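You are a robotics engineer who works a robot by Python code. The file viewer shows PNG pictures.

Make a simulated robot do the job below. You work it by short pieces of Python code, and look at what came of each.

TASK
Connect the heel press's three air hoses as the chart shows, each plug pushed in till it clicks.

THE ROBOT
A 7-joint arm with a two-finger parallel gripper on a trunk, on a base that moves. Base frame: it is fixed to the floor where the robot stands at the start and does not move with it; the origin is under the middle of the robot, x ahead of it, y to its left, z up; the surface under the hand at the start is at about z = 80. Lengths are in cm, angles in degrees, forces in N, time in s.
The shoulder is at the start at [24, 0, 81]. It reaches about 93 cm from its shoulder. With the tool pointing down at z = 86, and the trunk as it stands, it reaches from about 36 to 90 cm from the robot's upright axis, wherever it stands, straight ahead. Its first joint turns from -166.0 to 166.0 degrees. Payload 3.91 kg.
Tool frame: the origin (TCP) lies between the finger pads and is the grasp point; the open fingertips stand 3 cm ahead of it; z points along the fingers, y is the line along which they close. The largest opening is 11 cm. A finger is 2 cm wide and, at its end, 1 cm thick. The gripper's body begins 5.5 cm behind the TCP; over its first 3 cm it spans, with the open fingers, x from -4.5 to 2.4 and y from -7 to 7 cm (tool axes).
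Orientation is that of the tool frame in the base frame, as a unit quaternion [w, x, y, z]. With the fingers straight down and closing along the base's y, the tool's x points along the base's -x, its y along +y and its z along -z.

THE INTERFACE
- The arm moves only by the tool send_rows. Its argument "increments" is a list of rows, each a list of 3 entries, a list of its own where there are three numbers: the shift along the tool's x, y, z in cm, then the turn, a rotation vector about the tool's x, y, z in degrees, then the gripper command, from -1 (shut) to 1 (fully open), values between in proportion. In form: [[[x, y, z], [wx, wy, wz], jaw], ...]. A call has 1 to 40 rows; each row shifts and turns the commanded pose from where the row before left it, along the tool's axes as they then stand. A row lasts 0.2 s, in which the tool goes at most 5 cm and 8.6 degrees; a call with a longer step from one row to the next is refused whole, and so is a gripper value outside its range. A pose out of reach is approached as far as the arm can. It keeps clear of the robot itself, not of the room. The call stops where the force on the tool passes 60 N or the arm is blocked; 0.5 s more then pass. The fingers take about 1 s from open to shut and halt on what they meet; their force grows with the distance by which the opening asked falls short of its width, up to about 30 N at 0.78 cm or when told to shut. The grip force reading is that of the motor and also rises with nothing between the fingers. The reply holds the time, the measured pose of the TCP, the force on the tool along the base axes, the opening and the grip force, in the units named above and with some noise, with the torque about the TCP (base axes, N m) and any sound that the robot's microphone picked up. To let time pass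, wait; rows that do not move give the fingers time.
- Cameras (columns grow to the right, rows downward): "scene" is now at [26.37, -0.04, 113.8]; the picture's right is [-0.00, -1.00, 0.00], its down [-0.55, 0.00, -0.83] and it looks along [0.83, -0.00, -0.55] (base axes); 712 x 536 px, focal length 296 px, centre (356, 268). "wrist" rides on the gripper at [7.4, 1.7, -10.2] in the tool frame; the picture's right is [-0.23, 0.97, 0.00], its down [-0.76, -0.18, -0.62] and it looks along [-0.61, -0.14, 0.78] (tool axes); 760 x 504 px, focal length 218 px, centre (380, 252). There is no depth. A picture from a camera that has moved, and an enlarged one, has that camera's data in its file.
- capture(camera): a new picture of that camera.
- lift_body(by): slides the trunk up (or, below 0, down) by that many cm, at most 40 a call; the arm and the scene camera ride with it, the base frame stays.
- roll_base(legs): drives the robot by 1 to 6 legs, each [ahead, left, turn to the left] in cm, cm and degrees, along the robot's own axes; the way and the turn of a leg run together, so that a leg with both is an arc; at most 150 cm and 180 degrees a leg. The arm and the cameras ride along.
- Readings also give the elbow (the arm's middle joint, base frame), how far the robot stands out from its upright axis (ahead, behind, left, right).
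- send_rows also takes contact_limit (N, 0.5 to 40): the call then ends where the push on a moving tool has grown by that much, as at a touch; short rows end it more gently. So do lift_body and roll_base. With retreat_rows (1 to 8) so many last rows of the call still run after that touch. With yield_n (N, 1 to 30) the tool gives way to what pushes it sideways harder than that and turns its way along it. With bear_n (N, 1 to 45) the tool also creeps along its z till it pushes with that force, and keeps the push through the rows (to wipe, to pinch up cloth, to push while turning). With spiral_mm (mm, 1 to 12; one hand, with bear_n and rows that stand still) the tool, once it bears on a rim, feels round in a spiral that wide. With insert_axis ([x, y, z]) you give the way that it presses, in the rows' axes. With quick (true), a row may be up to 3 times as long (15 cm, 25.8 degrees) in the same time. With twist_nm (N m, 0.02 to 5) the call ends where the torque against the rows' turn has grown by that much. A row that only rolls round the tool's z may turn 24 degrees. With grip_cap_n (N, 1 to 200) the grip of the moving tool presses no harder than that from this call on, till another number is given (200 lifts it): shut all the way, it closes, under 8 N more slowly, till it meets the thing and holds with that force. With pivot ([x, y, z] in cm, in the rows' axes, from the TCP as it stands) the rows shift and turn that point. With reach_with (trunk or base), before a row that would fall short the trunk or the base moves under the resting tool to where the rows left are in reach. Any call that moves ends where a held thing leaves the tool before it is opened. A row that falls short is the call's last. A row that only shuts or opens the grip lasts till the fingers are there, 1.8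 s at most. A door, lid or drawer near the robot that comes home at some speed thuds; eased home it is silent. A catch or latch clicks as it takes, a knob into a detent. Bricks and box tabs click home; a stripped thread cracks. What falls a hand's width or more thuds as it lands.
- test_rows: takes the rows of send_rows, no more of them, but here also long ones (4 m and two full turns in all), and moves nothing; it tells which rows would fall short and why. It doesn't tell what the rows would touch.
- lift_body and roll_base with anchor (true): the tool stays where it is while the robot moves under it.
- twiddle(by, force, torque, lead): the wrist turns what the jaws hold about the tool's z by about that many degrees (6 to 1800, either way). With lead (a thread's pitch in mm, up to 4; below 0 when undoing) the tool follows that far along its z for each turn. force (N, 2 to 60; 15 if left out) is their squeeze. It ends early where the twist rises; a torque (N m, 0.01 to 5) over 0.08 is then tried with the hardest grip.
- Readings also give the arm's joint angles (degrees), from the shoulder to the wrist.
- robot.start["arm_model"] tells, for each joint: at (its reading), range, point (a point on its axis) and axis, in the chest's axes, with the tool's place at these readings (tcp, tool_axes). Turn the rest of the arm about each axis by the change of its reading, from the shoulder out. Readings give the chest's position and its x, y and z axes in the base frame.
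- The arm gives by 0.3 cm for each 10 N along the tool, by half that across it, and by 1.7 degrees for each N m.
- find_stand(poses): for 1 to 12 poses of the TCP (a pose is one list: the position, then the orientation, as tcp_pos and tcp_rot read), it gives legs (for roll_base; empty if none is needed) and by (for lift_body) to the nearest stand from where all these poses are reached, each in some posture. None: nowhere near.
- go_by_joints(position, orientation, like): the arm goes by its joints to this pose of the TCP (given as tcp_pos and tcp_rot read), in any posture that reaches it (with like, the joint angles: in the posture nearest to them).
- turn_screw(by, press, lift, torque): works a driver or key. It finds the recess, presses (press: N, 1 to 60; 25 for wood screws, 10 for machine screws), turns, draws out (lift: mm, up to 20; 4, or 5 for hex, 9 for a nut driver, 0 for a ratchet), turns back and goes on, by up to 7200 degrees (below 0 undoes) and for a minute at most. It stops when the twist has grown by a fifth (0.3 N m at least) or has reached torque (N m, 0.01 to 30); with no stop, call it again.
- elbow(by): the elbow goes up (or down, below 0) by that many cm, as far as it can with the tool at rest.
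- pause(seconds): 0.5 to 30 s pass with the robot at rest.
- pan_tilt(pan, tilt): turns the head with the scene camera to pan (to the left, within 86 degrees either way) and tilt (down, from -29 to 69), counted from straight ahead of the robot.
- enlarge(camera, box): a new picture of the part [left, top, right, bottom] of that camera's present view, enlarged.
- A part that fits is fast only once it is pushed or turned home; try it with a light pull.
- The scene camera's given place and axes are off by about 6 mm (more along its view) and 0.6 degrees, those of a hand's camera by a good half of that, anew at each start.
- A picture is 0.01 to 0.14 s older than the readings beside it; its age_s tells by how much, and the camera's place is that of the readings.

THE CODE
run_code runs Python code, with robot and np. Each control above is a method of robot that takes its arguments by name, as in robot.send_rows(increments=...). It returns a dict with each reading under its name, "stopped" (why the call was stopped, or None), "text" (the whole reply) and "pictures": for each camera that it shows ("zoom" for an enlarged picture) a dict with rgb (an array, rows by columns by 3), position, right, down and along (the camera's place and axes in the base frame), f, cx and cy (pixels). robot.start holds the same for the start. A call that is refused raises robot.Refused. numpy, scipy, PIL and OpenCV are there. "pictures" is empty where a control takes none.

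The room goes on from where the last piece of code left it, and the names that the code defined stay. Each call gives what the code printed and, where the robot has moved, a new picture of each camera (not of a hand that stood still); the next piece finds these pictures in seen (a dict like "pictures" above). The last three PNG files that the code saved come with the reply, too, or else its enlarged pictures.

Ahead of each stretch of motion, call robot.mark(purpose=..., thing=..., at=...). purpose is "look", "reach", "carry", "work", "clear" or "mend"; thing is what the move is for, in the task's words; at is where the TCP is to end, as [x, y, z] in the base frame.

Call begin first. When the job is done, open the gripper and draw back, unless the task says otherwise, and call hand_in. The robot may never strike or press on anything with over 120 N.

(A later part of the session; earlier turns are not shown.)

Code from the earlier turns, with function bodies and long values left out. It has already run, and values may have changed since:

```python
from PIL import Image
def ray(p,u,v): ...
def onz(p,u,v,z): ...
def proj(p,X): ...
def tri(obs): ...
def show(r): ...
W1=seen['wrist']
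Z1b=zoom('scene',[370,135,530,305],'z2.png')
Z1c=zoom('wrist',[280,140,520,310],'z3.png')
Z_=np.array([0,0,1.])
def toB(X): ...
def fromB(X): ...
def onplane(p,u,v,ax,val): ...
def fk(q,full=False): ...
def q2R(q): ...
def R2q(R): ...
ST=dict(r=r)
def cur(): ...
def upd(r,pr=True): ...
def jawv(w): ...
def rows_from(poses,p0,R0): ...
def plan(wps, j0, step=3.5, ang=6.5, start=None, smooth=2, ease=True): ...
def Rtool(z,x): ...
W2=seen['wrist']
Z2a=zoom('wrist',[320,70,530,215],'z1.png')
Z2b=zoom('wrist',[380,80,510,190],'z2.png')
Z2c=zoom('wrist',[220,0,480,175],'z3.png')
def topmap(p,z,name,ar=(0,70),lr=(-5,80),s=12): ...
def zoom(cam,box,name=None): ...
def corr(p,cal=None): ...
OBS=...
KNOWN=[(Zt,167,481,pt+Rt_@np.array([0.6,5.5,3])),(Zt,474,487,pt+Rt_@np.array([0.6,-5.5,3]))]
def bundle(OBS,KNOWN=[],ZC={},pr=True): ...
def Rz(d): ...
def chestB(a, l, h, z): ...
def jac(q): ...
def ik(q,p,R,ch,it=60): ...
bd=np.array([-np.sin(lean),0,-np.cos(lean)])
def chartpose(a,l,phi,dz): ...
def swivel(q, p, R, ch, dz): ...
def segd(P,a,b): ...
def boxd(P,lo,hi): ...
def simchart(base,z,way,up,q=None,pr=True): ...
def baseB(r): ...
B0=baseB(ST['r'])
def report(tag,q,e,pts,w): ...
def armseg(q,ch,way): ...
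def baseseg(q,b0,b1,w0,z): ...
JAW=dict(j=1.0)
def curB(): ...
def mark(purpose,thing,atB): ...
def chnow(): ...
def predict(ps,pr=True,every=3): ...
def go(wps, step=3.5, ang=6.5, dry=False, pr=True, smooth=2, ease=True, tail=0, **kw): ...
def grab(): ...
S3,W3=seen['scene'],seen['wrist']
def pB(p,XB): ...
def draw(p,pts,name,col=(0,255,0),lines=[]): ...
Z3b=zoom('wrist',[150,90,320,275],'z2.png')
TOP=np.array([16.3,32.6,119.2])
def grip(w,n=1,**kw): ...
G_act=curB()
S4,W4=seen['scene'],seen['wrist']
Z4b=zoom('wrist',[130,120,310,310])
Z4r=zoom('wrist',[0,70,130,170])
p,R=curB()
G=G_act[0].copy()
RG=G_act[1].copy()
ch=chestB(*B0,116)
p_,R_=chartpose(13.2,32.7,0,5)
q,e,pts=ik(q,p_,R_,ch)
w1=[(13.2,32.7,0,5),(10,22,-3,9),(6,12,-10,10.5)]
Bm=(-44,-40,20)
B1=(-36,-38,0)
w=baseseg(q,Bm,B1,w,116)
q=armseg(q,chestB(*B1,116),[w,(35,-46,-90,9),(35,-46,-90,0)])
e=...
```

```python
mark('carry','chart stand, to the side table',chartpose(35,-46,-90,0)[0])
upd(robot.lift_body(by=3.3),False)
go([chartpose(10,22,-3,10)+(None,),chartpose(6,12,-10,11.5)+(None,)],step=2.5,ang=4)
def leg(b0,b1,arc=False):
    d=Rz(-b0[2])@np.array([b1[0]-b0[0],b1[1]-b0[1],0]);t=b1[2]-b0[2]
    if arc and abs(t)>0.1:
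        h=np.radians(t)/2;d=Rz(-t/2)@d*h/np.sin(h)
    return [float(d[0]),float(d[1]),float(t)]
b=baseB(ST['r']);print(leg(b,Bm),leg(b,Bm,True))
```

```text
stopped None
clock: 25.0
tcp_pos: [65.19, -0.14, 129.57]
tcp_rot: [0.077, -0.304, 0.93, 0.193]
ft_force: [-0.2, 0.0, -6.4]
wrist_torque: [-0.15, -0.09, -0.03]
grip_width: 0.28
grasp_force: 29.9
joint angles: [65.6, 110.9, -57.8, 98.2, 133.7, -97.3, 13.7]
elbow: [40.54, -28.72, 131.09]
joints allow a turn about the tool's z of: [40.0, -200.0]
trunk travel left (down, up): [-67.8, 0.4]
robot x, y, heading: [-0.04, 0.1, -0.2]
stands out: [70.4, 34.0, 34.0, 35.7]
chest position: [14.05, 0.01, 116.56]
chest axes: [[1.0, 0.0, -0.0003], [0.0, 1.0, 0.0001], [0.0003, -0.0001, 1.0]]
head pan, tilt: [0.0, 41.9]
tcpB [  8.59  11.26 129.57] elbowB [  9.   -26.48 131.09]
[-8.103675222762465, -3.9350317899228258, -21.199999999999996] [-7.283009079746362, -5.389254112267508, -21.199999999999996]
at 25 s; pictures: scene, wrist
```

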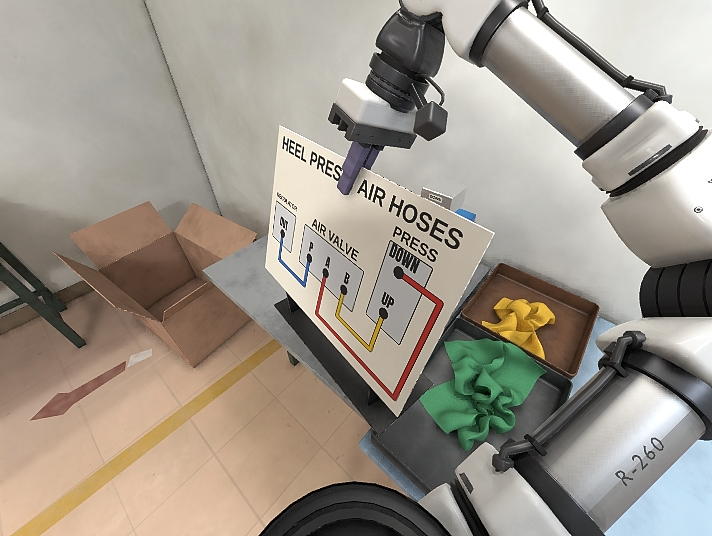

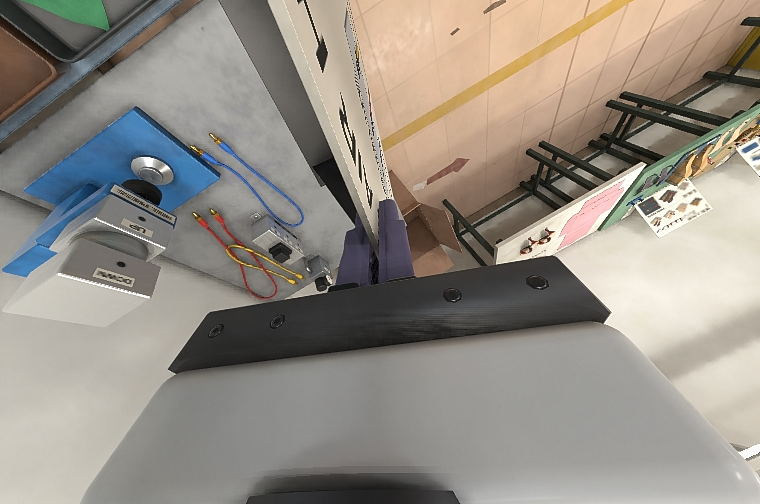

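```python
W5=seen['wrist'];W5['cam']='w';Z5a=zoom('wrist',[60,100,340,310]);
Bm=(-45.5,-41,20);B1=(-36,-39,0)
b=baseB(ST['r'])
r=upd(robot.roll_base(legs=[leg(b,Bm,True),leg(Bm,B1,True)]));print(baseB(r))
```

```text
stopped None
clock: 28.0
tcp_pos: [47.87, -51.63, 129.61]
tcp_rot: [0.14, 0.042, 0.977, 0.154]
ft_force: [-0.5, 0.2, -6.2]
wrist_torque: [-0.16, -0.01, -0.03]
grip_width: 0.28
grasp_force: 30.0
joint angles: [65.6, 110.9, -57.8, 98.3, 133.7, -97.2, 13.8]
elbow: [9.9, -56.67, 130.94]
trunk travel left (down, up): [-68.0, 0.3]
robot x, y, heading: [-1.54, -8.28, -40.9]
stands out: [70.5, 34.0, 34.0, 35.7]
chest position: [9.28, -17.68, 116.4]
chest axes: [[0.7551, -0.6556, -0.0008], [0.6556, 0.7551, 0.0], [0.0006, -0.0005, 1.0]]
head pan, tilt: [0.0, 41.9]
tcpB [ 29.65 -38.82 129.61] elbowB [  4.5  -67.71 130.94]
(np.float64(-36.07801108383224), np.float64(-38.97931651831363), 0.5)
at 28 s; pictures: scene, wrist, 043_zoom.png
```

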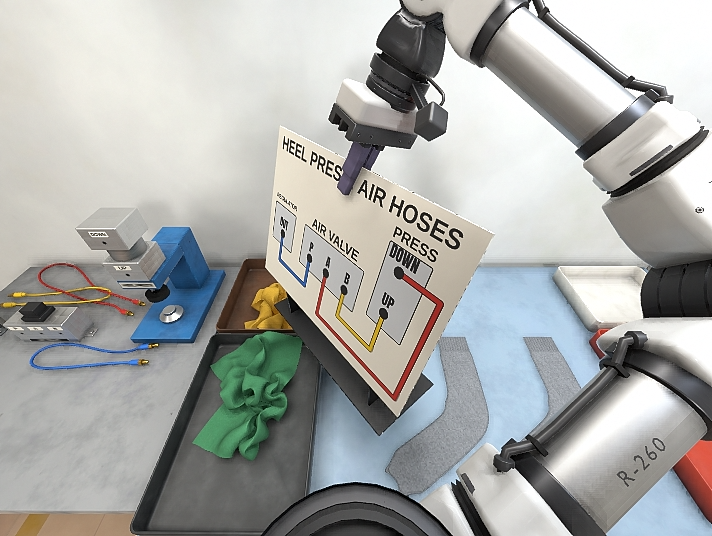

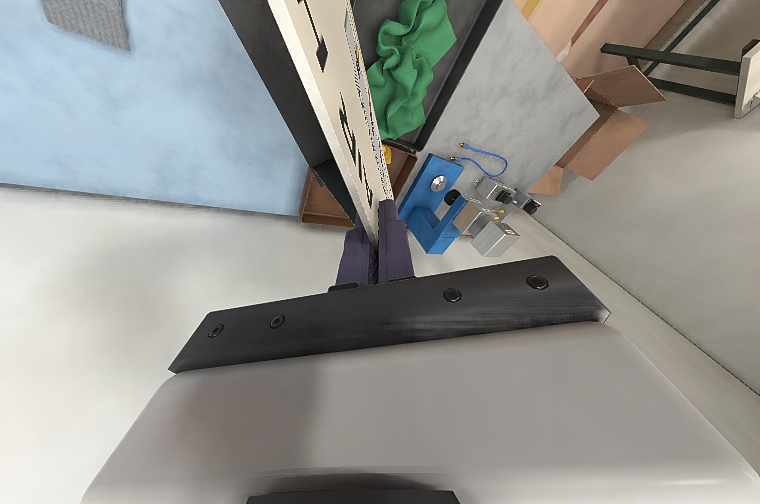

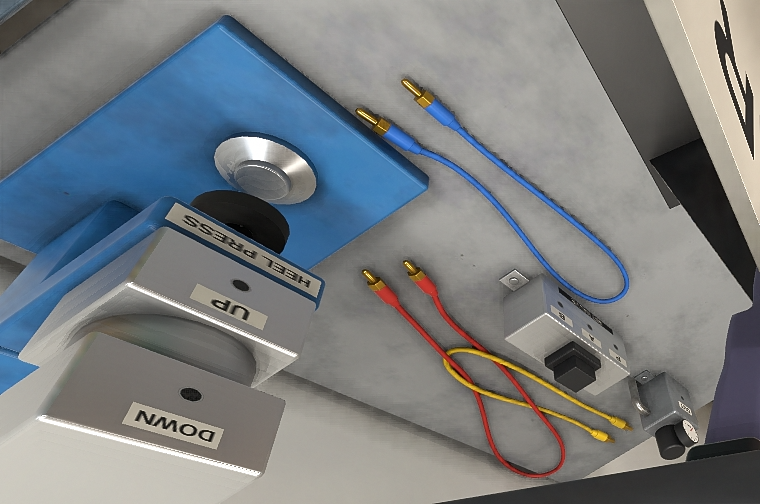

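```python
S6,W6=seen['scene'],seen['wrist'];S6['cam']='s';W6['cam']='w'
im=topmap(corr(S6),79.8,None,ar=(-10,70),lr=(-90,0),s=8)
im2=topmap(corr(W6),79.8,None,ar=(-10,70),lr=(-90,0),s=8)
Image.fromarray(np.hstack([im,im2])).save('m.png')
for n,o in dict(sockTL=[(S6,440,337),(W6,129,51)]).items(): 
    X,e=tri([(corr(p),u,v) for p,u,v in o]);print(n,toB(X),e)
```

```text
sockTL [ 36.19 -61.18  80.47] [0.33, 0.33]
at 28 s; pictures: m.png
```

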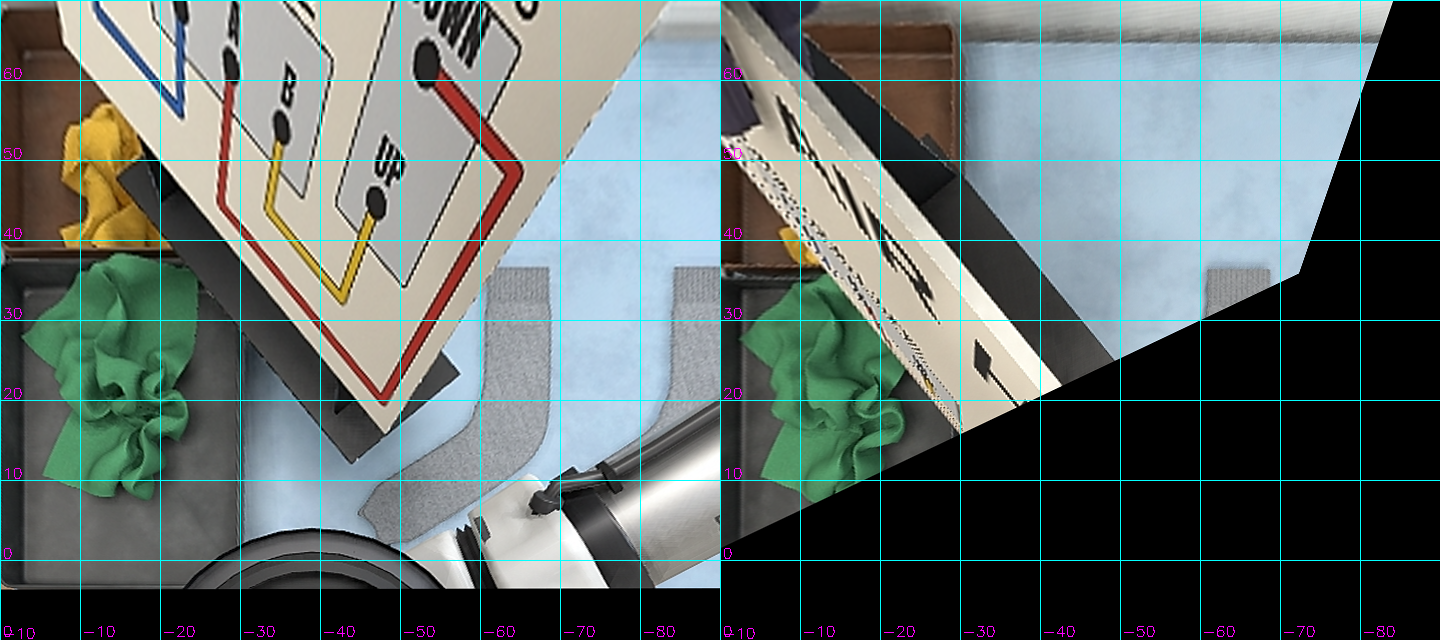

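```python
PARK=(36.5,-44.5,-90)
ps=go([chartpose(34,-42.5,-78,10.5)+(None,),chartpose(*PARK,8)+(None,),chartpose(*PARK,2.0)+(None,)],step=2.5,ang=4.5,dry=True)
```

```text
2 [ 31. -41. 129.] [ 68. 112. -59.  97. 132. -95.  18.] err 0.0 elb [  4. -68. 131.] wr [ 29. -49. 148.]
5 [ 33. -44. 129.] [ 71. 113. -62.  96. 129. -92.  24.] err 0.0 elb [  2. -68. 132.] wr [ 30. -51. 148.]
8 [ 35. -46. 127.] [ 73. 114. -65.  96. 125. -87.  32.] err 0.0 elb [  1. -69. 132.] wr [ 30. -53. 146.]
11 [ 36. -47. 123.] [ 75. 112. -69. 100. 121. -82.  37.] err 0.0 elb [  0. -70. 131.] wr [ 31. -53. 142.]
13 [ 36. -47. 120.] [ 75. 110. -71. 103. 119. -79.  37.] err 0.0 elb [  0. -70. 130.] wr [ 31. -53. 139.]
14 every row is in reach
at 28 s; pictures: scene, wrist
```

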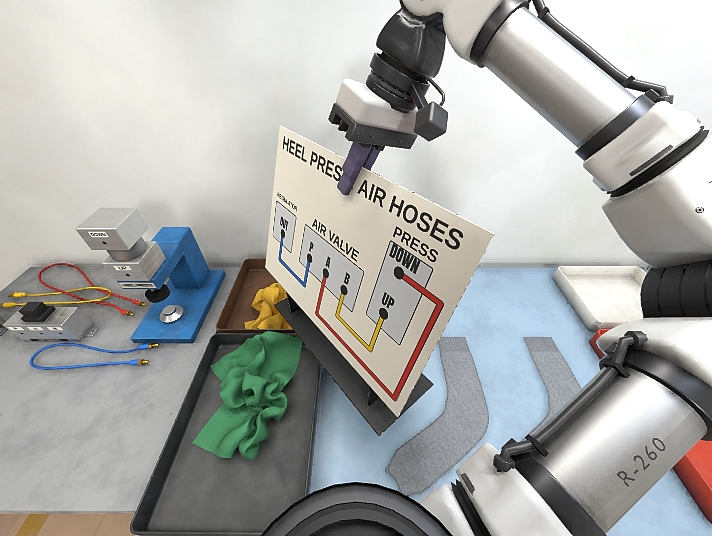

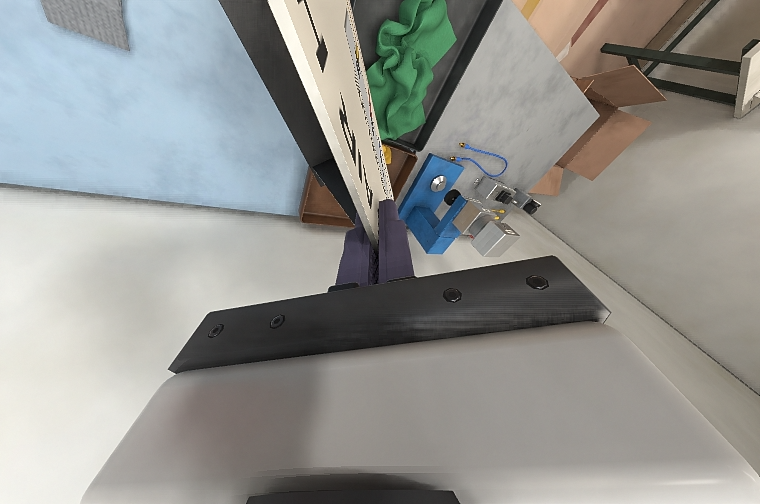

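```python
mark('carry','chart stand, to the side table',chartpose(*PARK,0)[0])
go([chartpose(34,-42.5,-78,10.5)+(None,),chartpose(*PARK,8)+(None,),chartpose(*PARK,2.0)+(None,)],step=2.5,ang=4.5,pr=False)
print(ST['r']['ft_force'])
r=go([chartpose(*PARK,-1.0)+(None,)],step=0.3,contact_limit=5.5,ease=False)
```

```text
[0.3, -0.7, -6.3]
stopped stopped in row 10: the force on the tool changed by as much as was asked; the commanded pose now lies on the row's line, as far along as the tool got
clock: 34.3
tcp_pos: [47.24, -62.38, 118.14]
tcp_rot: [0.184, 0.367, 0.907, 0.096]
ft_force: [-0.5, 0.4, -4.8]
wrist_torque: [-0.08, 0.12, -0.03]
grip_width: 0.28
grasp_force: 30.1
joint angles: [73.2, 101.3, -67.6, 105.3, 111.4, -84.4, 40.6]
elbow: [5.54, -57.5, 124.68]
joints allow a turn about the tool's z of: [100.0, -210.0]
trunk travel left (down, up): [-67.9, 0.3]
robot x, y, heading: [-1.52, -8.29, -40.9]
stands out: [74.7, 34.0, 34.0, 39.4]
chest position: [9.23, -17.64, 116.42]
chest axes: [[0.7549, -0.6559, -0.0004], [0.6559, 0.7549, 0.0001], [0.0002, -0.0003, 1.0]]
head pan, tilt: [0.0, 41.9]
stopped in row 10: the force on the tool changed by as much as was asked; the commanded pose now lies on the row's line, as far along as the tool got
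tcpB [ 36.29 -47.3  118.14] elbowB [  1.78 -71.22 124.68]
at 34 s; pictures: scene, wrist
```

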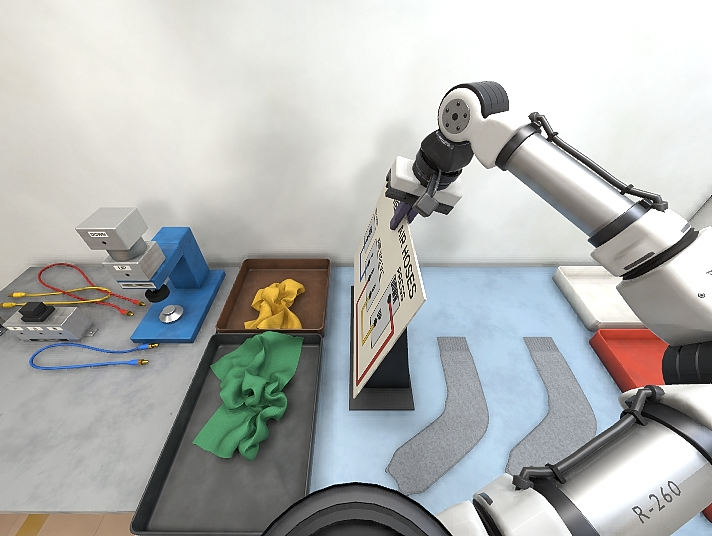

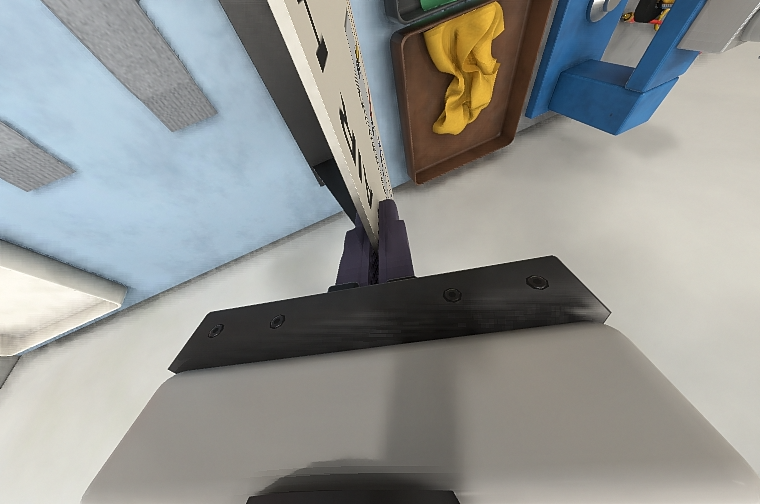

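```python
p,R=curB();PARKPOSE=(p+[0,0,-0.1],R);PARKBASE=baseB(ST['r']);PARKQ=ST['r']['joint angles']
bdp=Rz(-90)@bd
mark('clear','chart stand',p-bdp*10)
r=go([(p+[0,0,-0.15],R)],step=0.3,ease=False,pr=False);print(r['ft_force'])
grip(3.0,1)
r=go([(p-bdp*10,R)],step=3)
```

```text
[0.6, -2.3, 0.0]
stopped None
clock: 37.0
tcp_pos: [47.41, -62.37, 118.2]
tcp_rot: [0.184, 0.367, 0.907, 0.096]
ft_force: [0.4, 0.1, -0.5]
mean force: [0.11, -0.21, -0.71]
wrist_torque: [0.0, -0.01, 0.03]
grip_width: 2.99
grasp_force: 0.1
joint angles: [73.0, 101.2, -67.6, 105.3, 111.2, -84.5, 40.7]
elbow: [5.47, -57.76, 124.5]
joints allow a turn about the tool's z of: [100.0, -210.0]
trunk travel left (down, up): [-67.9, 0.4]
robot x, y, heading: [-1.52, -8.29, -40.9]
stands out: [74.8, 34.0, 34.0, 39.4]
chest position: [9.21, -17.62, 116.43]
chest axes: [[0.7549, -0.6559, -0.0001], [0.6559, 0.7549, 0.0], [0.0, 0.0, 1.0]]
head pan, tilt: [0.0, 41.9]
tcpB [ 36.41 -47.18 118.2 ] elbowB [  1.9  -71.46 124.5 ]
stopped None
clock: 38.6
tcp_pos: [44.97, -64.42, 127.6]
tcp_rot: [0.183, 0.367, 0.907, 0.096]
ft_force: [1.0, -0.3, -0.8]
wrist_torque: [-0.01, -0.01, 0.0]
grip_width: 2.99
grasp_force: 0.1
joint angles: [72.0, 107.0, -60.2, 93.3, 117.2, -94.1, 35.8]
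elbow: [6.26, -56.67, 128.68]
joints allow a turn about the tool's z of: [60.0, -210.0]
trunk travel left (down, up): [-67.9, 0.4]
robot x, y, heading: [-1.52, -8.29, -40.9]
stands out: [74.4, 34.0, 34.0, 38.0]
chest position: [9.21, -17.62, 116.46]
chest axes: [[0.7549, -0.6559, 0.0], [0.6559, 0.7549, 0.0], [0.0, 0.0, 1.0]]
head pan, tilt: [0.0, 41.9]
tcpB [ 35.94 -50.33 127.6 ] elbowB [  1.77 -70.12 128.68]
at 39 s; pictures: scene, wrist
```

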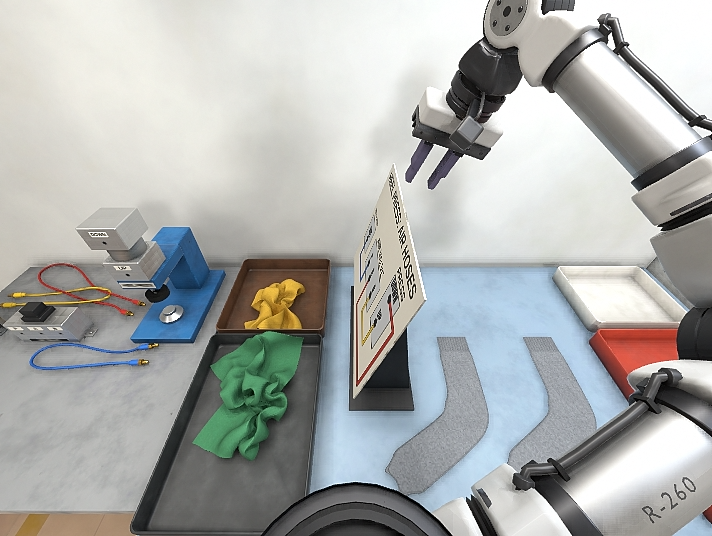

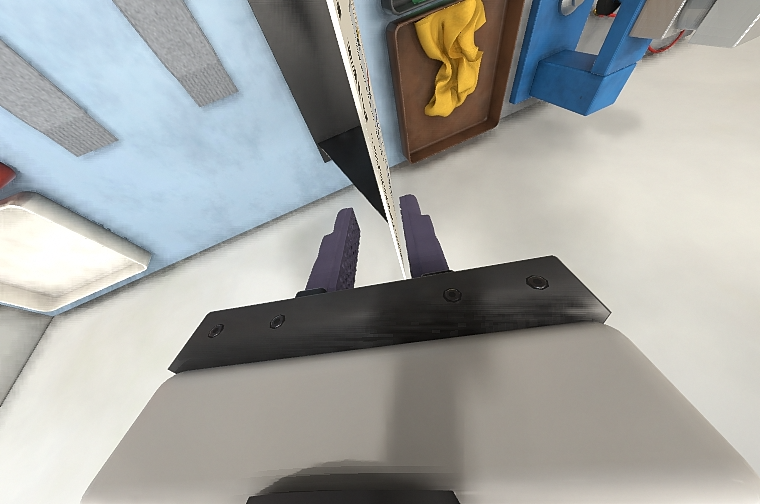

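```python
S7=seen['scene'];S7['cam']='s'
BW=(-36,34,0)
mark('reach','blue air hose',[36,22.5,127.6])
r=upd(robot.roll_base(legs=[leg(baseB(ST['r']),BW,True)]));print(baseB(r))
```

```text
stopped None
clock: 44.7
tcp_pos: [92.67, -10.63, 127.54]
tcp_rot: [0.184, 0.371, 0.905, 0.095]
ft_force: [0.5, 0.2, -0.4]
wrist_torque: [-0.01, -0.03, 0.0]
grip_width: 2.99
grasp_force: 0.0
joint angles: [72.0, 107.0, -60.2, 93.4, 117.2, -94.1, 35.9]
elbow: [54.05, -2.7, 128.56]
trunk travel left (down, up): [-67.9, 0.3]
robot x, y, heading: [46.64, 45.82, -41.3]
stands out: [74.5, 34.0, 34.0, 38.0]
chest position: [57.25, 36.48, 116.34]
chest axes: [[0.7496, -0.6619, -0.0003], [0.6619, 0.7496, 0.0002], [0.0001, -0.0003, 1.0]]
head pan, tilt: [0.0, 41.9]
tcpB [ 36.14  21.56 127.54] elbowB [  1.93   1.97 128.56]
(np.float64(-35.714631663046255), np.float64(33.463698019987774), 0.10000000000000142)
at 45 s; pictures: scene, wrist
```

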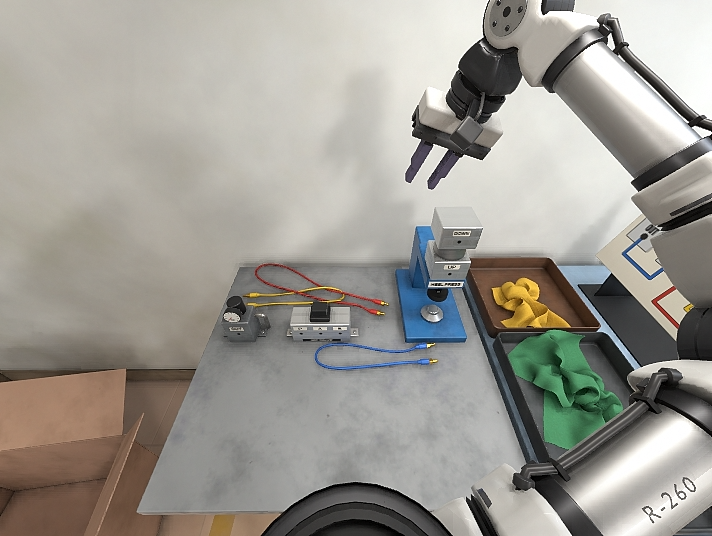

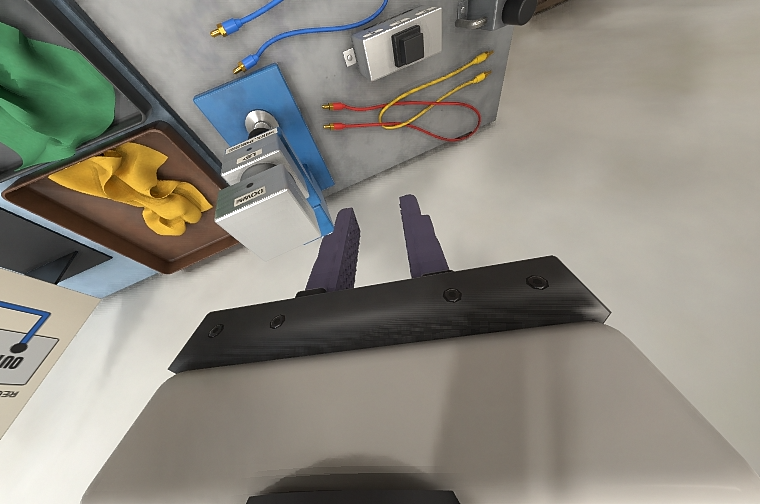

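```python
S8,W8=seen['scene'],seen['wrist'];S8['cam']='s';W8['cam']='w'
Z8a=zoom('scene',[215,255,365,368],'z1.png')
Z8b=zoom('scene',[345,275,475,373],'z2.png')
Z8c=zoom('scene',[400,200,510,300],'z3.png')
Z8d=zoom('wrist',[185,0,365,150]);Z8e=zoom('wrist',[340,0,550,150])
```

```text
at 45 s; pictures: z1.png, z2.png, z3.png
```

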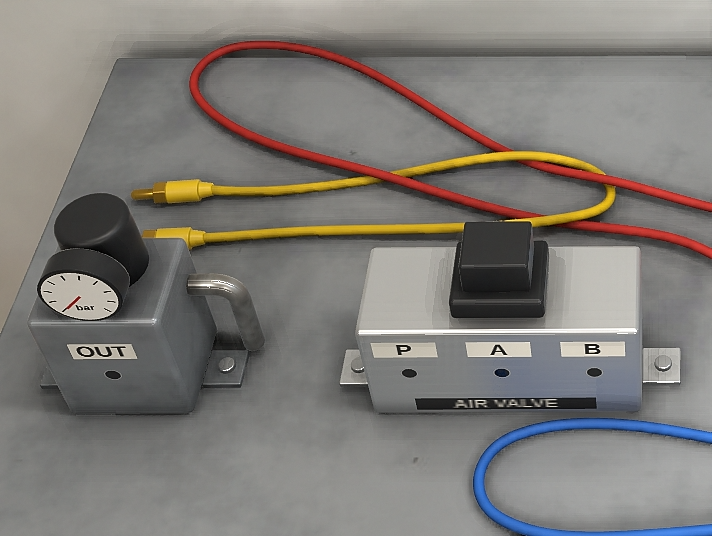

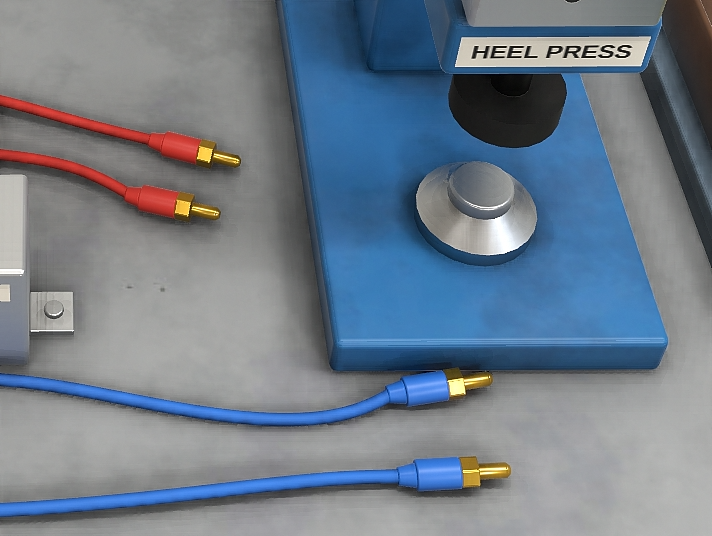

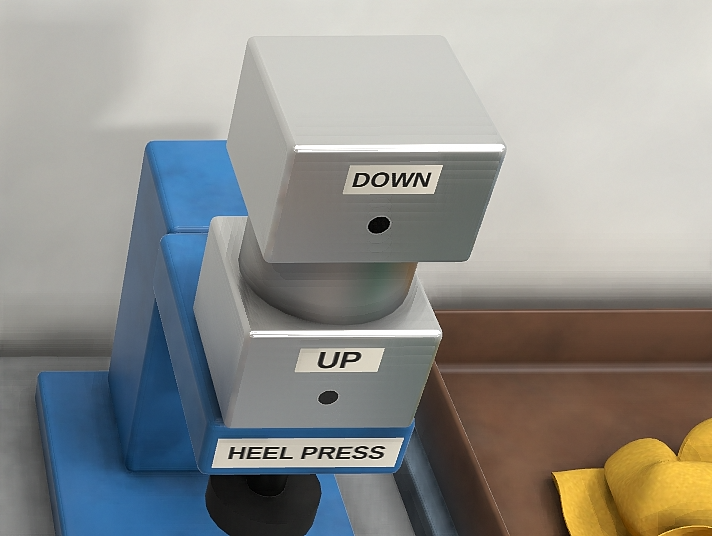

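```python
Image.fromarray(Z8d['rgb']).save('z4.png');Image.fromarray(Z8e['rgb']).save('z5.png')
Z8f=zoom('scene',[0,150,712,536]) if False else None
```

```text
at 45 s; pictures: z4.png, z5.png
```

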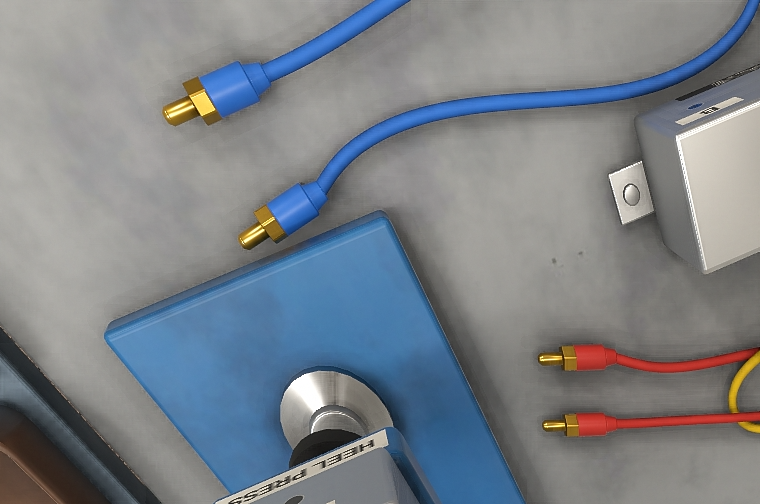

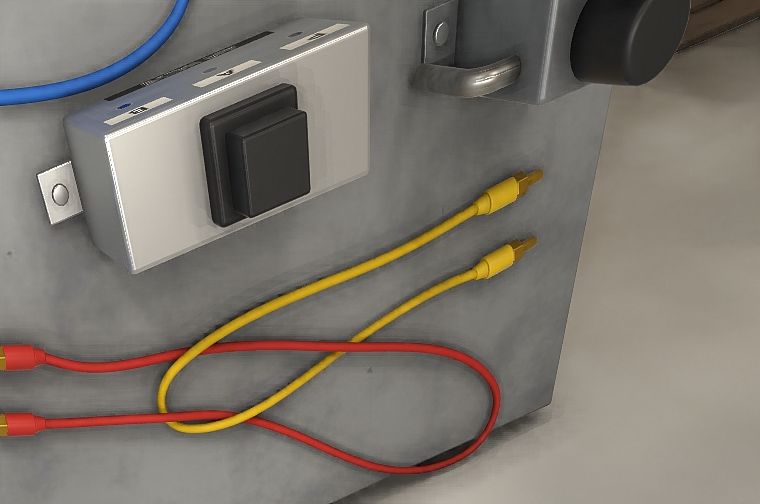

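```python
OBS.update({
'B':[(Z2b,255,93),(Z3b,340,124),(Z4b,334,118),(Z8a,595,372),(Z8e,125,106)],
'A':[(Z2b,334,142),(Z3b,392,189),(Z4b,397,182),(Z8a,501,373),(Z8e,212,70)],
'P':[(Z2b,404,187),(Z3b,437,244),(Z4b,448,236),(Z8a,409,373),(Z8e,295,35)],
'OUT':[(Z2b,593,310),(Z4b,563,352),(Z8a,113,375)],
'scr':[(Z2b,149,79),(Z3b,256,63),(Z4b,238,55),(Z8a,662,363),(Z8e,60,194)],
'scr2':[(Z2b,484,283),(Z3b,485,330),(Z4b,503,310),(Z8a,226,364),(Z8e,441,34)],
'sp0':[(Z2b,421,95),(Z8a,415,461),(Z3b,466,205),(Z4b,480,188)],
'sp1':[(Z8b,162,289),(Z8d,554,261),(Z4r,593,181),(Z2a,191,71)],
'UP':[(Z8c,328,397),(Z5a,240,285),(Z2c,191,278),(Z1b,378,237),(Z1c,122,441)],
'DOWN':[(Z8c,379,225),(Z5a,191,394),(Z2c,162,390),(Z1b,410,129)],
'b1':[(Z8b,511,470),(Z8d,166,116),(Z5a,404,81),(Z1b,257,473)],
'b1t':[(Z8b,398,477),(Z8d,268,72),(Z5a,459,127)],
'b2':[(Z8b,493,378),(Z8d,242,242),(Z5a,358,110),(Z1b,291,446),(Z2c,261,35)],
'r1':[(Z8b,221,213),(Z8d,539,359),(Z4r,266,121)],'r2':[(Z8b,241,161),(Z8d,543,427),(Z4r,33,112)],
'r1t':[(Z8b,126,193),(Z8d,616,358),(Z4r,462,334)],'r2t':[(Z8b,149,139),(Z8d,616,423),(Z4r,262,339)],
'y1':[(Z8e,542,173),(Z4b,475,397),(Z2b,469,439)],'y2':[(Z8e,536,240),(Z4b,442,416),(Z8a,132,194)],
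'y1t':[(Z8e,476,209),(Z4b,437,374),(Z2b,413,418),(Z8a,205,237)],
'btn':[(Z8a,532,259),(Z8e,243,135),(Z4b,326,232),(Z2b,316,236)],
'vFR':[(Z8a,639,333),(Z8e,106,136),(Z4b,286,111),(Z2b,227,107)],
'vFL':[(Z8a,356,334),(Z8e,369,23),(Z4b,468,285),(Z2b,449,245)],
'gauge':[(Z8a,78,294),(Z4b,571,405),(Z2b,627,385)],
'knob':[(Z8a,91,221),(Z4b,535,434),(Z2b,580,446)],
'regFR':[(Z8a,160,322),(Z2b,579,337),(Z4b,548,369)],
})
OBS.pop('pFL',None)
P=bundle(OBS,KNOWN)
PB={k:toB(v) for k,v in P.items()}
```

```text
{'s': array([-0.13,  0.52,  0.35, -0.1 ,  0.32,  0.63]), 'w': array([-0.09,  0.12,  0.22,  0.13,  0.19,  0.2 ])} cost 27.394786213574275
near [ 0.36 -0.07 79.26] [[-1.4, 0.7], [-0.8, 2.2], [0.8, -0.0], [0.6, -1.7]]
standR [ 5.91 13.75 80.22] [[-0.7, -0.1], [0.2, 0.4], [-0.5, 1.1], [-0.4, 2.5]]
BR [ 7.05 11.78 90.6 ] [[0.0, 0.1], [0.1, -0.1], [0.1, -0.0]]
UP [ 38.15  11.96 102.15] [[0.9, 0.5], [0.2, 0.2], [-0.1, 0.2], [0.6, 0.7], [0.6, 0.3]]
DOWN [ 38.16  11.99 111.11] [[-0.1, -0.8], [-0.1, 0.2], [0.1, -0.2], [-0.5, 0.7]]
b2 [33.7  12.55 81.54] [[-1.3, 0.3], [-0.1, 0.6], [-0.3, 1.4], [-0.8, 0.3], [-0.3, -1.0]]
r1 [43.5  24.5  82.11] [[0.7, -3.2], [0.9, 0.4], [0.7, -1.1]]
r2 [47.23 23.12 81.8 ] [[0.3, -2.6], [1.6, 0.1], [0.4, -1.1]]
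TL [ 16.27  53.65 119.44] [[0.2, 0.4], [0.1, 0.1]]
left [ 0.81 72.12 80.21] [[0.1, 0.8], [-0.3, -0.0], [-0.9, -1.0]]
B [35.26 36.88 84.37] [[0.7, -0.5], [-1.3, 1.0], [-0.0, -0.5], [-0.5, 0.2], [-0.1, -0.3]]
A [35.3  41.88 84.31] [[-1.1, 0.3], [0.3, 2.3], [0.2, -0.3], [0.4, -0.1], [-0.9, -0.4]]
P [35.34 46.8  84.33] [[-1.3, 0.5], [-0.5, 2.0], [0.2, -2.3], [0.6, 0.1], [0.6, -0.7]]
OUT [35.44 62.71 84.35] [[-0.8, -0.2], [1.2, -0.3], [-0.2, -1.1]]
scr [38.19 33.1  81.01] [[0.3, -0.8], [-1.8, 2.0], [0.9, -0.3], [2.5, 0.5], [0.1, 0.0]]
scr2 [38.43 58.03 80.77] [[-0.6, 0.4], [-2.1, 2.4], [0.0, 0.2], [0.7, 2.6], [-0.1, -1.0]]
sp0 [32.5  46.63 80.35] [[-0.2, -0.5], [0.2, -0.5], [-0.3, 1.3], [0.4, -0.7]]
sp1 [39.71 27.66 80.57] [[1.4, -0.0], [1.0, -0.1], [0.3, -0.5], [-0.1, 0.3]]
b1 [28.91 12.7  81.52] [[-0.4, 0.2], [-0.2, -0.1], [-0.5, 0.4], [-0.4, 0.2]]
b1t [28.9  17.76 80.92] [[-1.5, 1.5], [-0.7, 0.0], [-0.9, 1.3]]
r1t [45.45 29.35 81.19] [[-0.7, -0.3], [1.7, -0.5], [-0.3, -0.8]]
r2t [48.96 27.92 81.52] [[0.3, -0.8], [2.2, -0.2], [0.0, -0.9]]
y1 [47.45 66.57 80.99] [[0.1, -0.3], [0.3, 0.3], [-1.1, -0.1]]
y2 [51.34 66.76 81.23] [[0.7, 0.3], [0.0, -0.4], [0.6, 0.5]]
y1t [47.8  61.38 81.11] [[0.3, -0.2], [-1.0, -0.4], [0.4, 0.4], [-0.1, 0.6]]
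btn [36.46 39.64 92.31] [[3.1, 0.3], [-2.0, 1.4], [13.1, 3.3], [-0.1, -0.4]]
vFR [35.39 34.53 87.75] [[-1.7, -1.9], [-0.6, -0.5], [0.5, -0.6], [-1.0, 0.8]]
vFL [35.47 49.17 87.66] [[0.7, -0.5], [0.3, 0.2], [0.9, -1.5], [0.1, 1.0]]
gauge [35.72 62.86 90.79] [[-0.2, -0.1], [-0.8, -0.1], [0.6, -0.2]]
knob [39.4  62.9  92.08] [[0.3, 1.3], [-0.8, -0.2], [1.0, 0.9]]
regFR [35.45 59.13 89.04] [[-1.3, -3.1], [0.7, -0.6], [-0.6, -1.4]]
at 45 s; pictures: none, as the robot has not moved
```

```python
ZT=80.3;GD=2.6
def dirv(yaw): return np.array([np.cos(np.radians(yaw)),np.sin(np.radians(yaw)),0])
def gR(yaw,th):
    d=dirv(yaw);t=np.radians(th);return Rtool(d*np.sin(t)-Z_*np.cos(t),-d)
def gpose(X,yaw,th,gd=GD):
    R=gR(yaw,th);return np.array(X,float)-gd*R[:,2],R
gb1=np.array([28.9,16.15,ZT+0.8])
wp=[gpose([27,26,112],-40,20)+(3.2,),gpose([28.5,18.5,95],-90,20)+(3.2,),gpose(gb1+[0,0.0,5.5],-90,20)+(3.2,)]
ps=go(wp,dry=True)
```

```text
2 [ 33.  23. 123.] [ 78. 110. -63. 108. 113. -89.  53.] err 0.0 elb [ -1.   1. 130.] wr [ 27.  20. 143.]
5 [ 29.  25. 118.] [ 81. 116. -67. 123. 107. -85.  79.] err 0.0 elb [ -3.   3. 133.] wr [ 23.  27. 137.]
8 [ 27.  25. 112.] [ 79. 121. -77. 130. 102. -84. 103.] err 0.0 elb [ -2.   4. 136.] wr [ 22.  31. 131.]
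11 [ 27.  23. 105.] [ 74. 121. -90. 129.  97. -81. 122.] err 0.0 elb [  0.   5. 135.] wr [ 25.  29. 125.]
14 [28. 20. 99.] [  69.  117. -103.  124.   92.  -80.  139.] err 0.0 elb [  3.   4. 132.] wr [ 28.  27. 118.]
17 [29. 18. 91.] [  66.  110. -113.  121.   84.  -76.  143.] err 0.0 elb [  5.   3. 127.] wr [ 29.  25. 110.]
18 [29. 17. 89.] [  66.  108. -115.  120.   81.  -75.  143.] err 0.0 elb [  5.   3. 126.] wr [ 29.  24. 108.]
19 every row is in reach
at 45 s; pictures: scene, wrist
```

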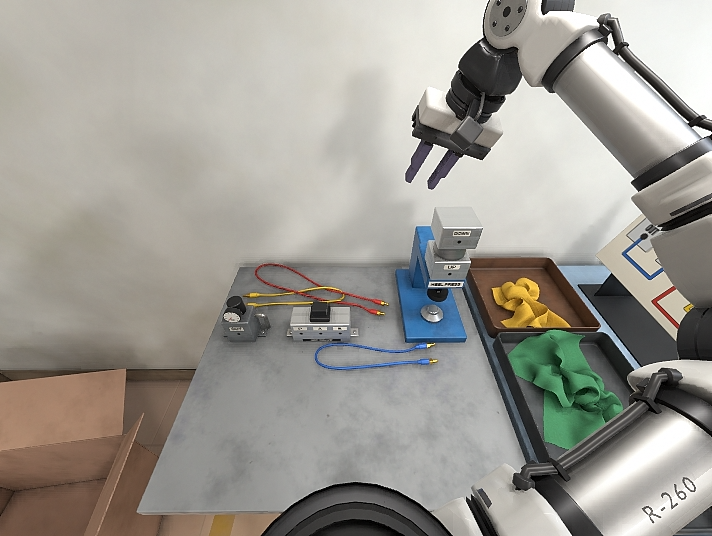

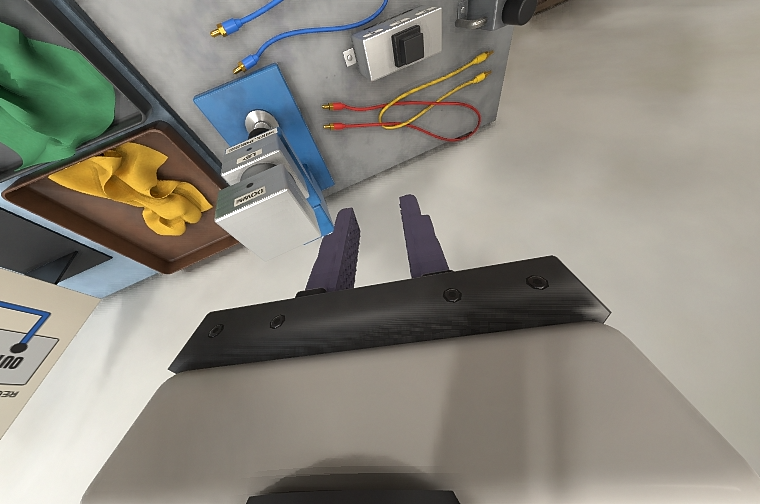

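```python
mark('reach','blue air hose, first plug',gpose(gb1,-90,20)[0])
r=go(wp)
def wz(XB,half=55,name=None,cam='wrist',asp=1.5):
    p=robot.capture(camera=cam)['pictures'][cam];p['cam']=cam[0];u,v=pB(p,XB);H,W=p['rgb'].shape[:2]
    hw=half*W/H
    u=np.clip(u,hw,W-hw);v=np.clip(v,half,H-half)
    return zoom(cam,[u-hw,v-half,u+hw,v+half],name)
Za=wz(gb1+[1,-1,0],75);draw(Za,[PB['b1'],PB['b1t'],gb1,PB['b2']],'z1.png',(255,0,0))
Zb=wz(gb1+[0,0,3],45,cam='scene');draw(Zb,[PB['b1'],PB['b1t'],gb1],'z2.png',(255,0,0))
```

```text
stopped None
clock: 49.1
tcp_pos: [84.17, -9.3, 88.92]
tcp_rot: [0.071, 0.898, 0.404, -0.158]
ft_force: [-0.2, 0.1, 0.0]
wrist_torque: [0.04, 0.0, 0.03]
grip_width: 3.18
grasp_force: 0.1
joint angles: [70.1, 97.3, -107.8, 119.3, 74.6, -86.3, 141.1]
elbow: [54.63, -4.91, 120.16]
joints allow a turn about the tool's z of: [30.0, -310.0]
trunk travel left (down, up): [-67.9, 0.3]
robot x, y, heading: [46.65, 45.83, -41.3]
stands out: [70.1, 34.0, 34.0, 40.0]
chest position: [57.15, 36.44, 116.63]
chest axes: [[0.7496, -0.6619, 0.0], [0.6619, 0.7496, 0.0], [0.0, 0.0, 1.0]]
head pan, tilt: [0.0, 41.9]
tcpB [28.89 16.94 88.92] elbowB [  3.83   0.69 120.16]
at 49 s; pictures: scene, wrist, z1.png, z2.png
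```

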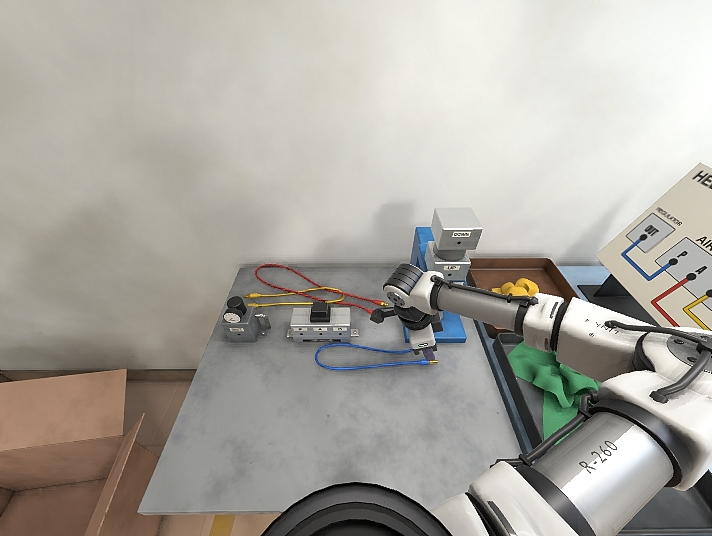

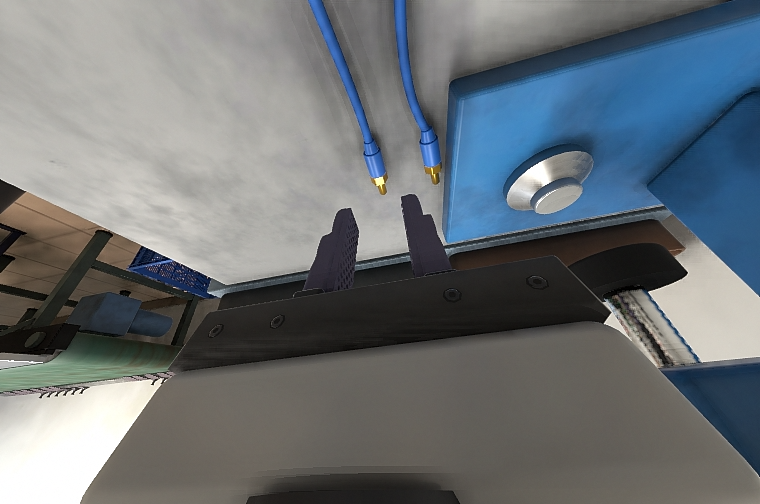

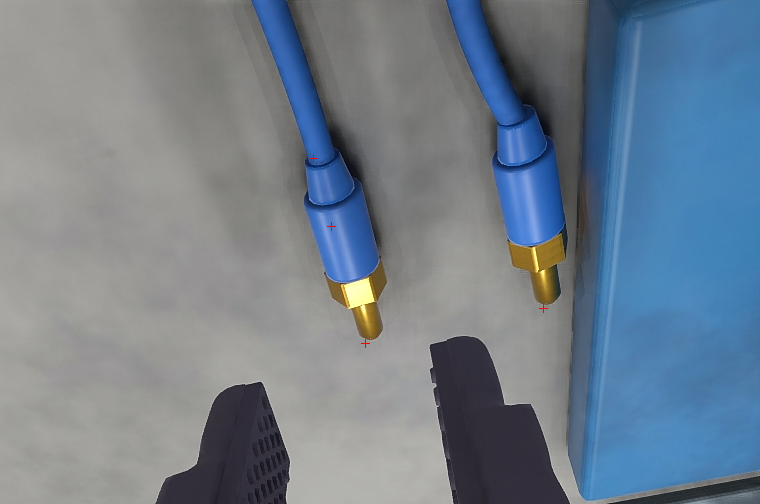

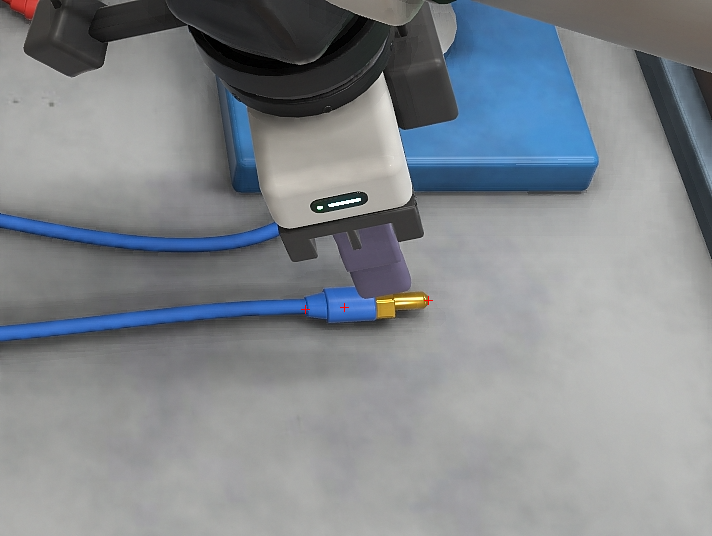

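```python
def T(*obs):
    X,e=tri([(corr(p),u,v) for p,u,v in obs]);return toB(X),e
tip,e1=T((Za,370,334),(Zb,428,300));tail,e2=T((Za,323,158),(Zb,306,306));print(tip,e1,tail,e2)
def onp(p,u,v,ax,val): return onplane(corr(p),u,v,ax,val)
print(onp(Za,370,334,2,81.3),onp(Za,323,158,2,81.0))
gb1=np.array([29.05,16.2,ZT+0.8])
go([gpose(gb1+[0,0,0.9],-90,20)+(3.0,)],step=2,pr=False)
r=go([gpose(gb1+[0,0,-0.35],-90,20)],step=0.15,ease=False,contact_limit=3)
```

```text
[29.1  12.62 81.17] [0.03, 0.03] [29.11 17.65 80.83] [0.01, 0.01]
[29.1  12.77 81.3 ] [29.13 17.74 81.  ]
stopped None
clock: 52.7
tcp_pos: [84.48, -9.43, 83.05]
tcp_rot: [0.072, 0.898, 0.404, -0.158]
ft_force: [0.0, -0.1, 0.5]
wrist_torque: [0.01, 0.0, 0.0]
grip_width: 2.98
grasp_force: 0.0
joint angles: [67.8, 91.8, -114.0, 115.8, 67.8, -83.4, 142.8]
elbow: [55.97, -5.51, 116.58]
joints allow a turn about the tool's z of: [50.0, -320.0]
trunk travel left (down, up): [-67.9, 0.3]
robot x, y, heading: [46.65, 45.83, -41.3]
stands out: [70.4, 34.0, 34.0, 39.5]
chest position: [57.23, 36.44, 116.95]
chest axes: [[0.7496, -0.6619, 0.0], [0.6619, 0.7496, 0.0], [0.0, 0.0, 1.0]]
head pan, tilt: [0.0, 41.9]
tcpB [29.21 17.04 83.05] elbowB [  5.23   1.13 116.58]
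at 53 s; pictures: scene, wrist
```

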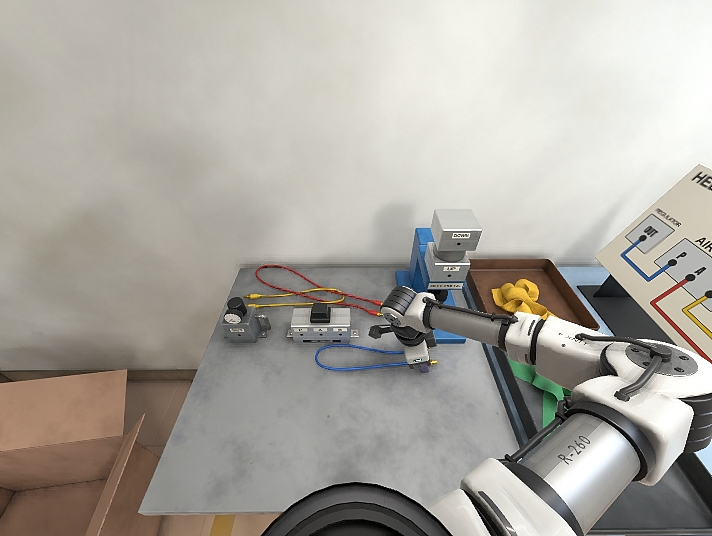

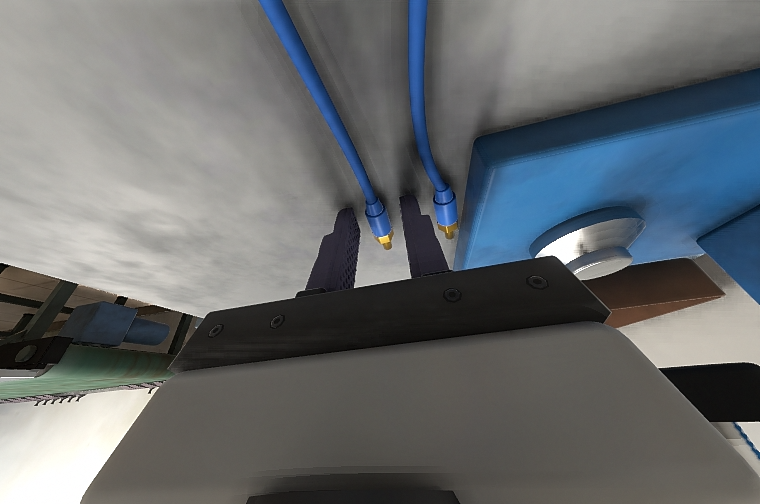

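```python
Zc=zoom('wrist',[305,175,455,275],'z1.png');Zd=wz(gb1,30,'z2.png',cam='scene')
```

```text
at 53 s; pictures: z1.png, z2.png
```

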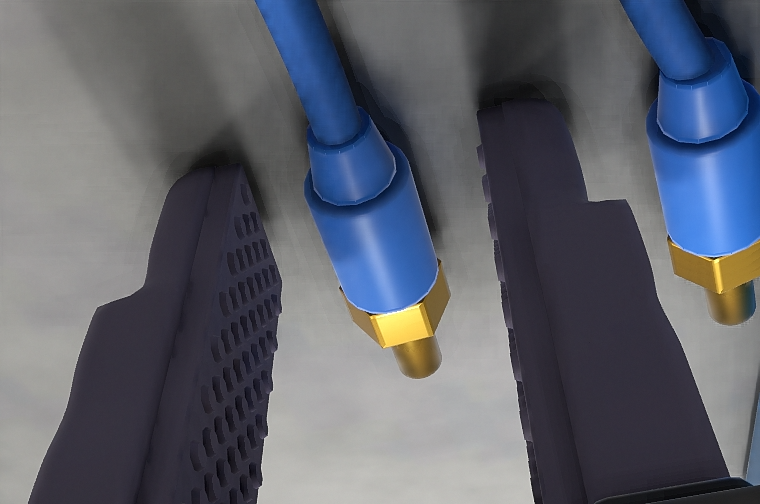

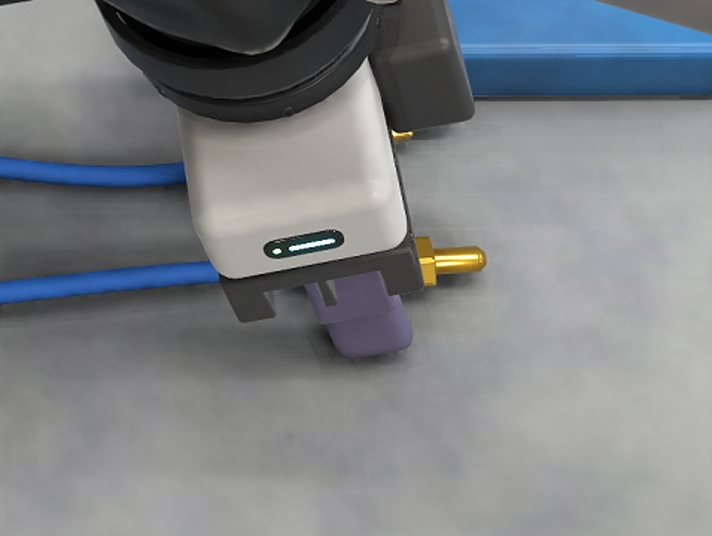

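```python
r=grip(0,2)
Zc=zoom('wrist',[320,185,440,265],'z1.png');Zd=wz(gb1,30,'z2.png',cam='scene')
```

```text
stopped None
clock: 54.1
tcp_pos: [84.51, -9.38, 83.35]
tcp_rot: [0.072, 0.898, 0.404, -0.158]
ft_force: [0.1, 0.9, 2.3]
mean force: [0.02, -0.11, 0.47]
wrist_torque: [0.0, 0.0, 0.0]
grip_width: 1.27
grasp_force: 30.1
joint angles: [67.8, 91.9, -113.9, 115.8, 67.9, -83.5, 142.8]
elbow: [55.97, -5.51, 116.58]
joints allow a turn about the tool's z of: [50.0, -320.0]
trunk travel left (down, up): [-68.4, -0.2]
robot x, y, heading: [46.65, 45.83, -41.3]
stands out: [70.4, 34.0, 34.0, 39.5]
chest position: [57.23, 36.44, 116.96]
chest axes: [[0.7496, -0.6619, 0.0001], [0.6619, 0.7496, 0.0], [0.0, 0.0001, 1.0]]
head pan, tilt: [0.0, 41.9]
tcpB [29.2  17.1  83.35] elbowB [  5.23   1.13 116.58]
at 54 s; pictures: scene, wrist, z1.png, z2.png
```

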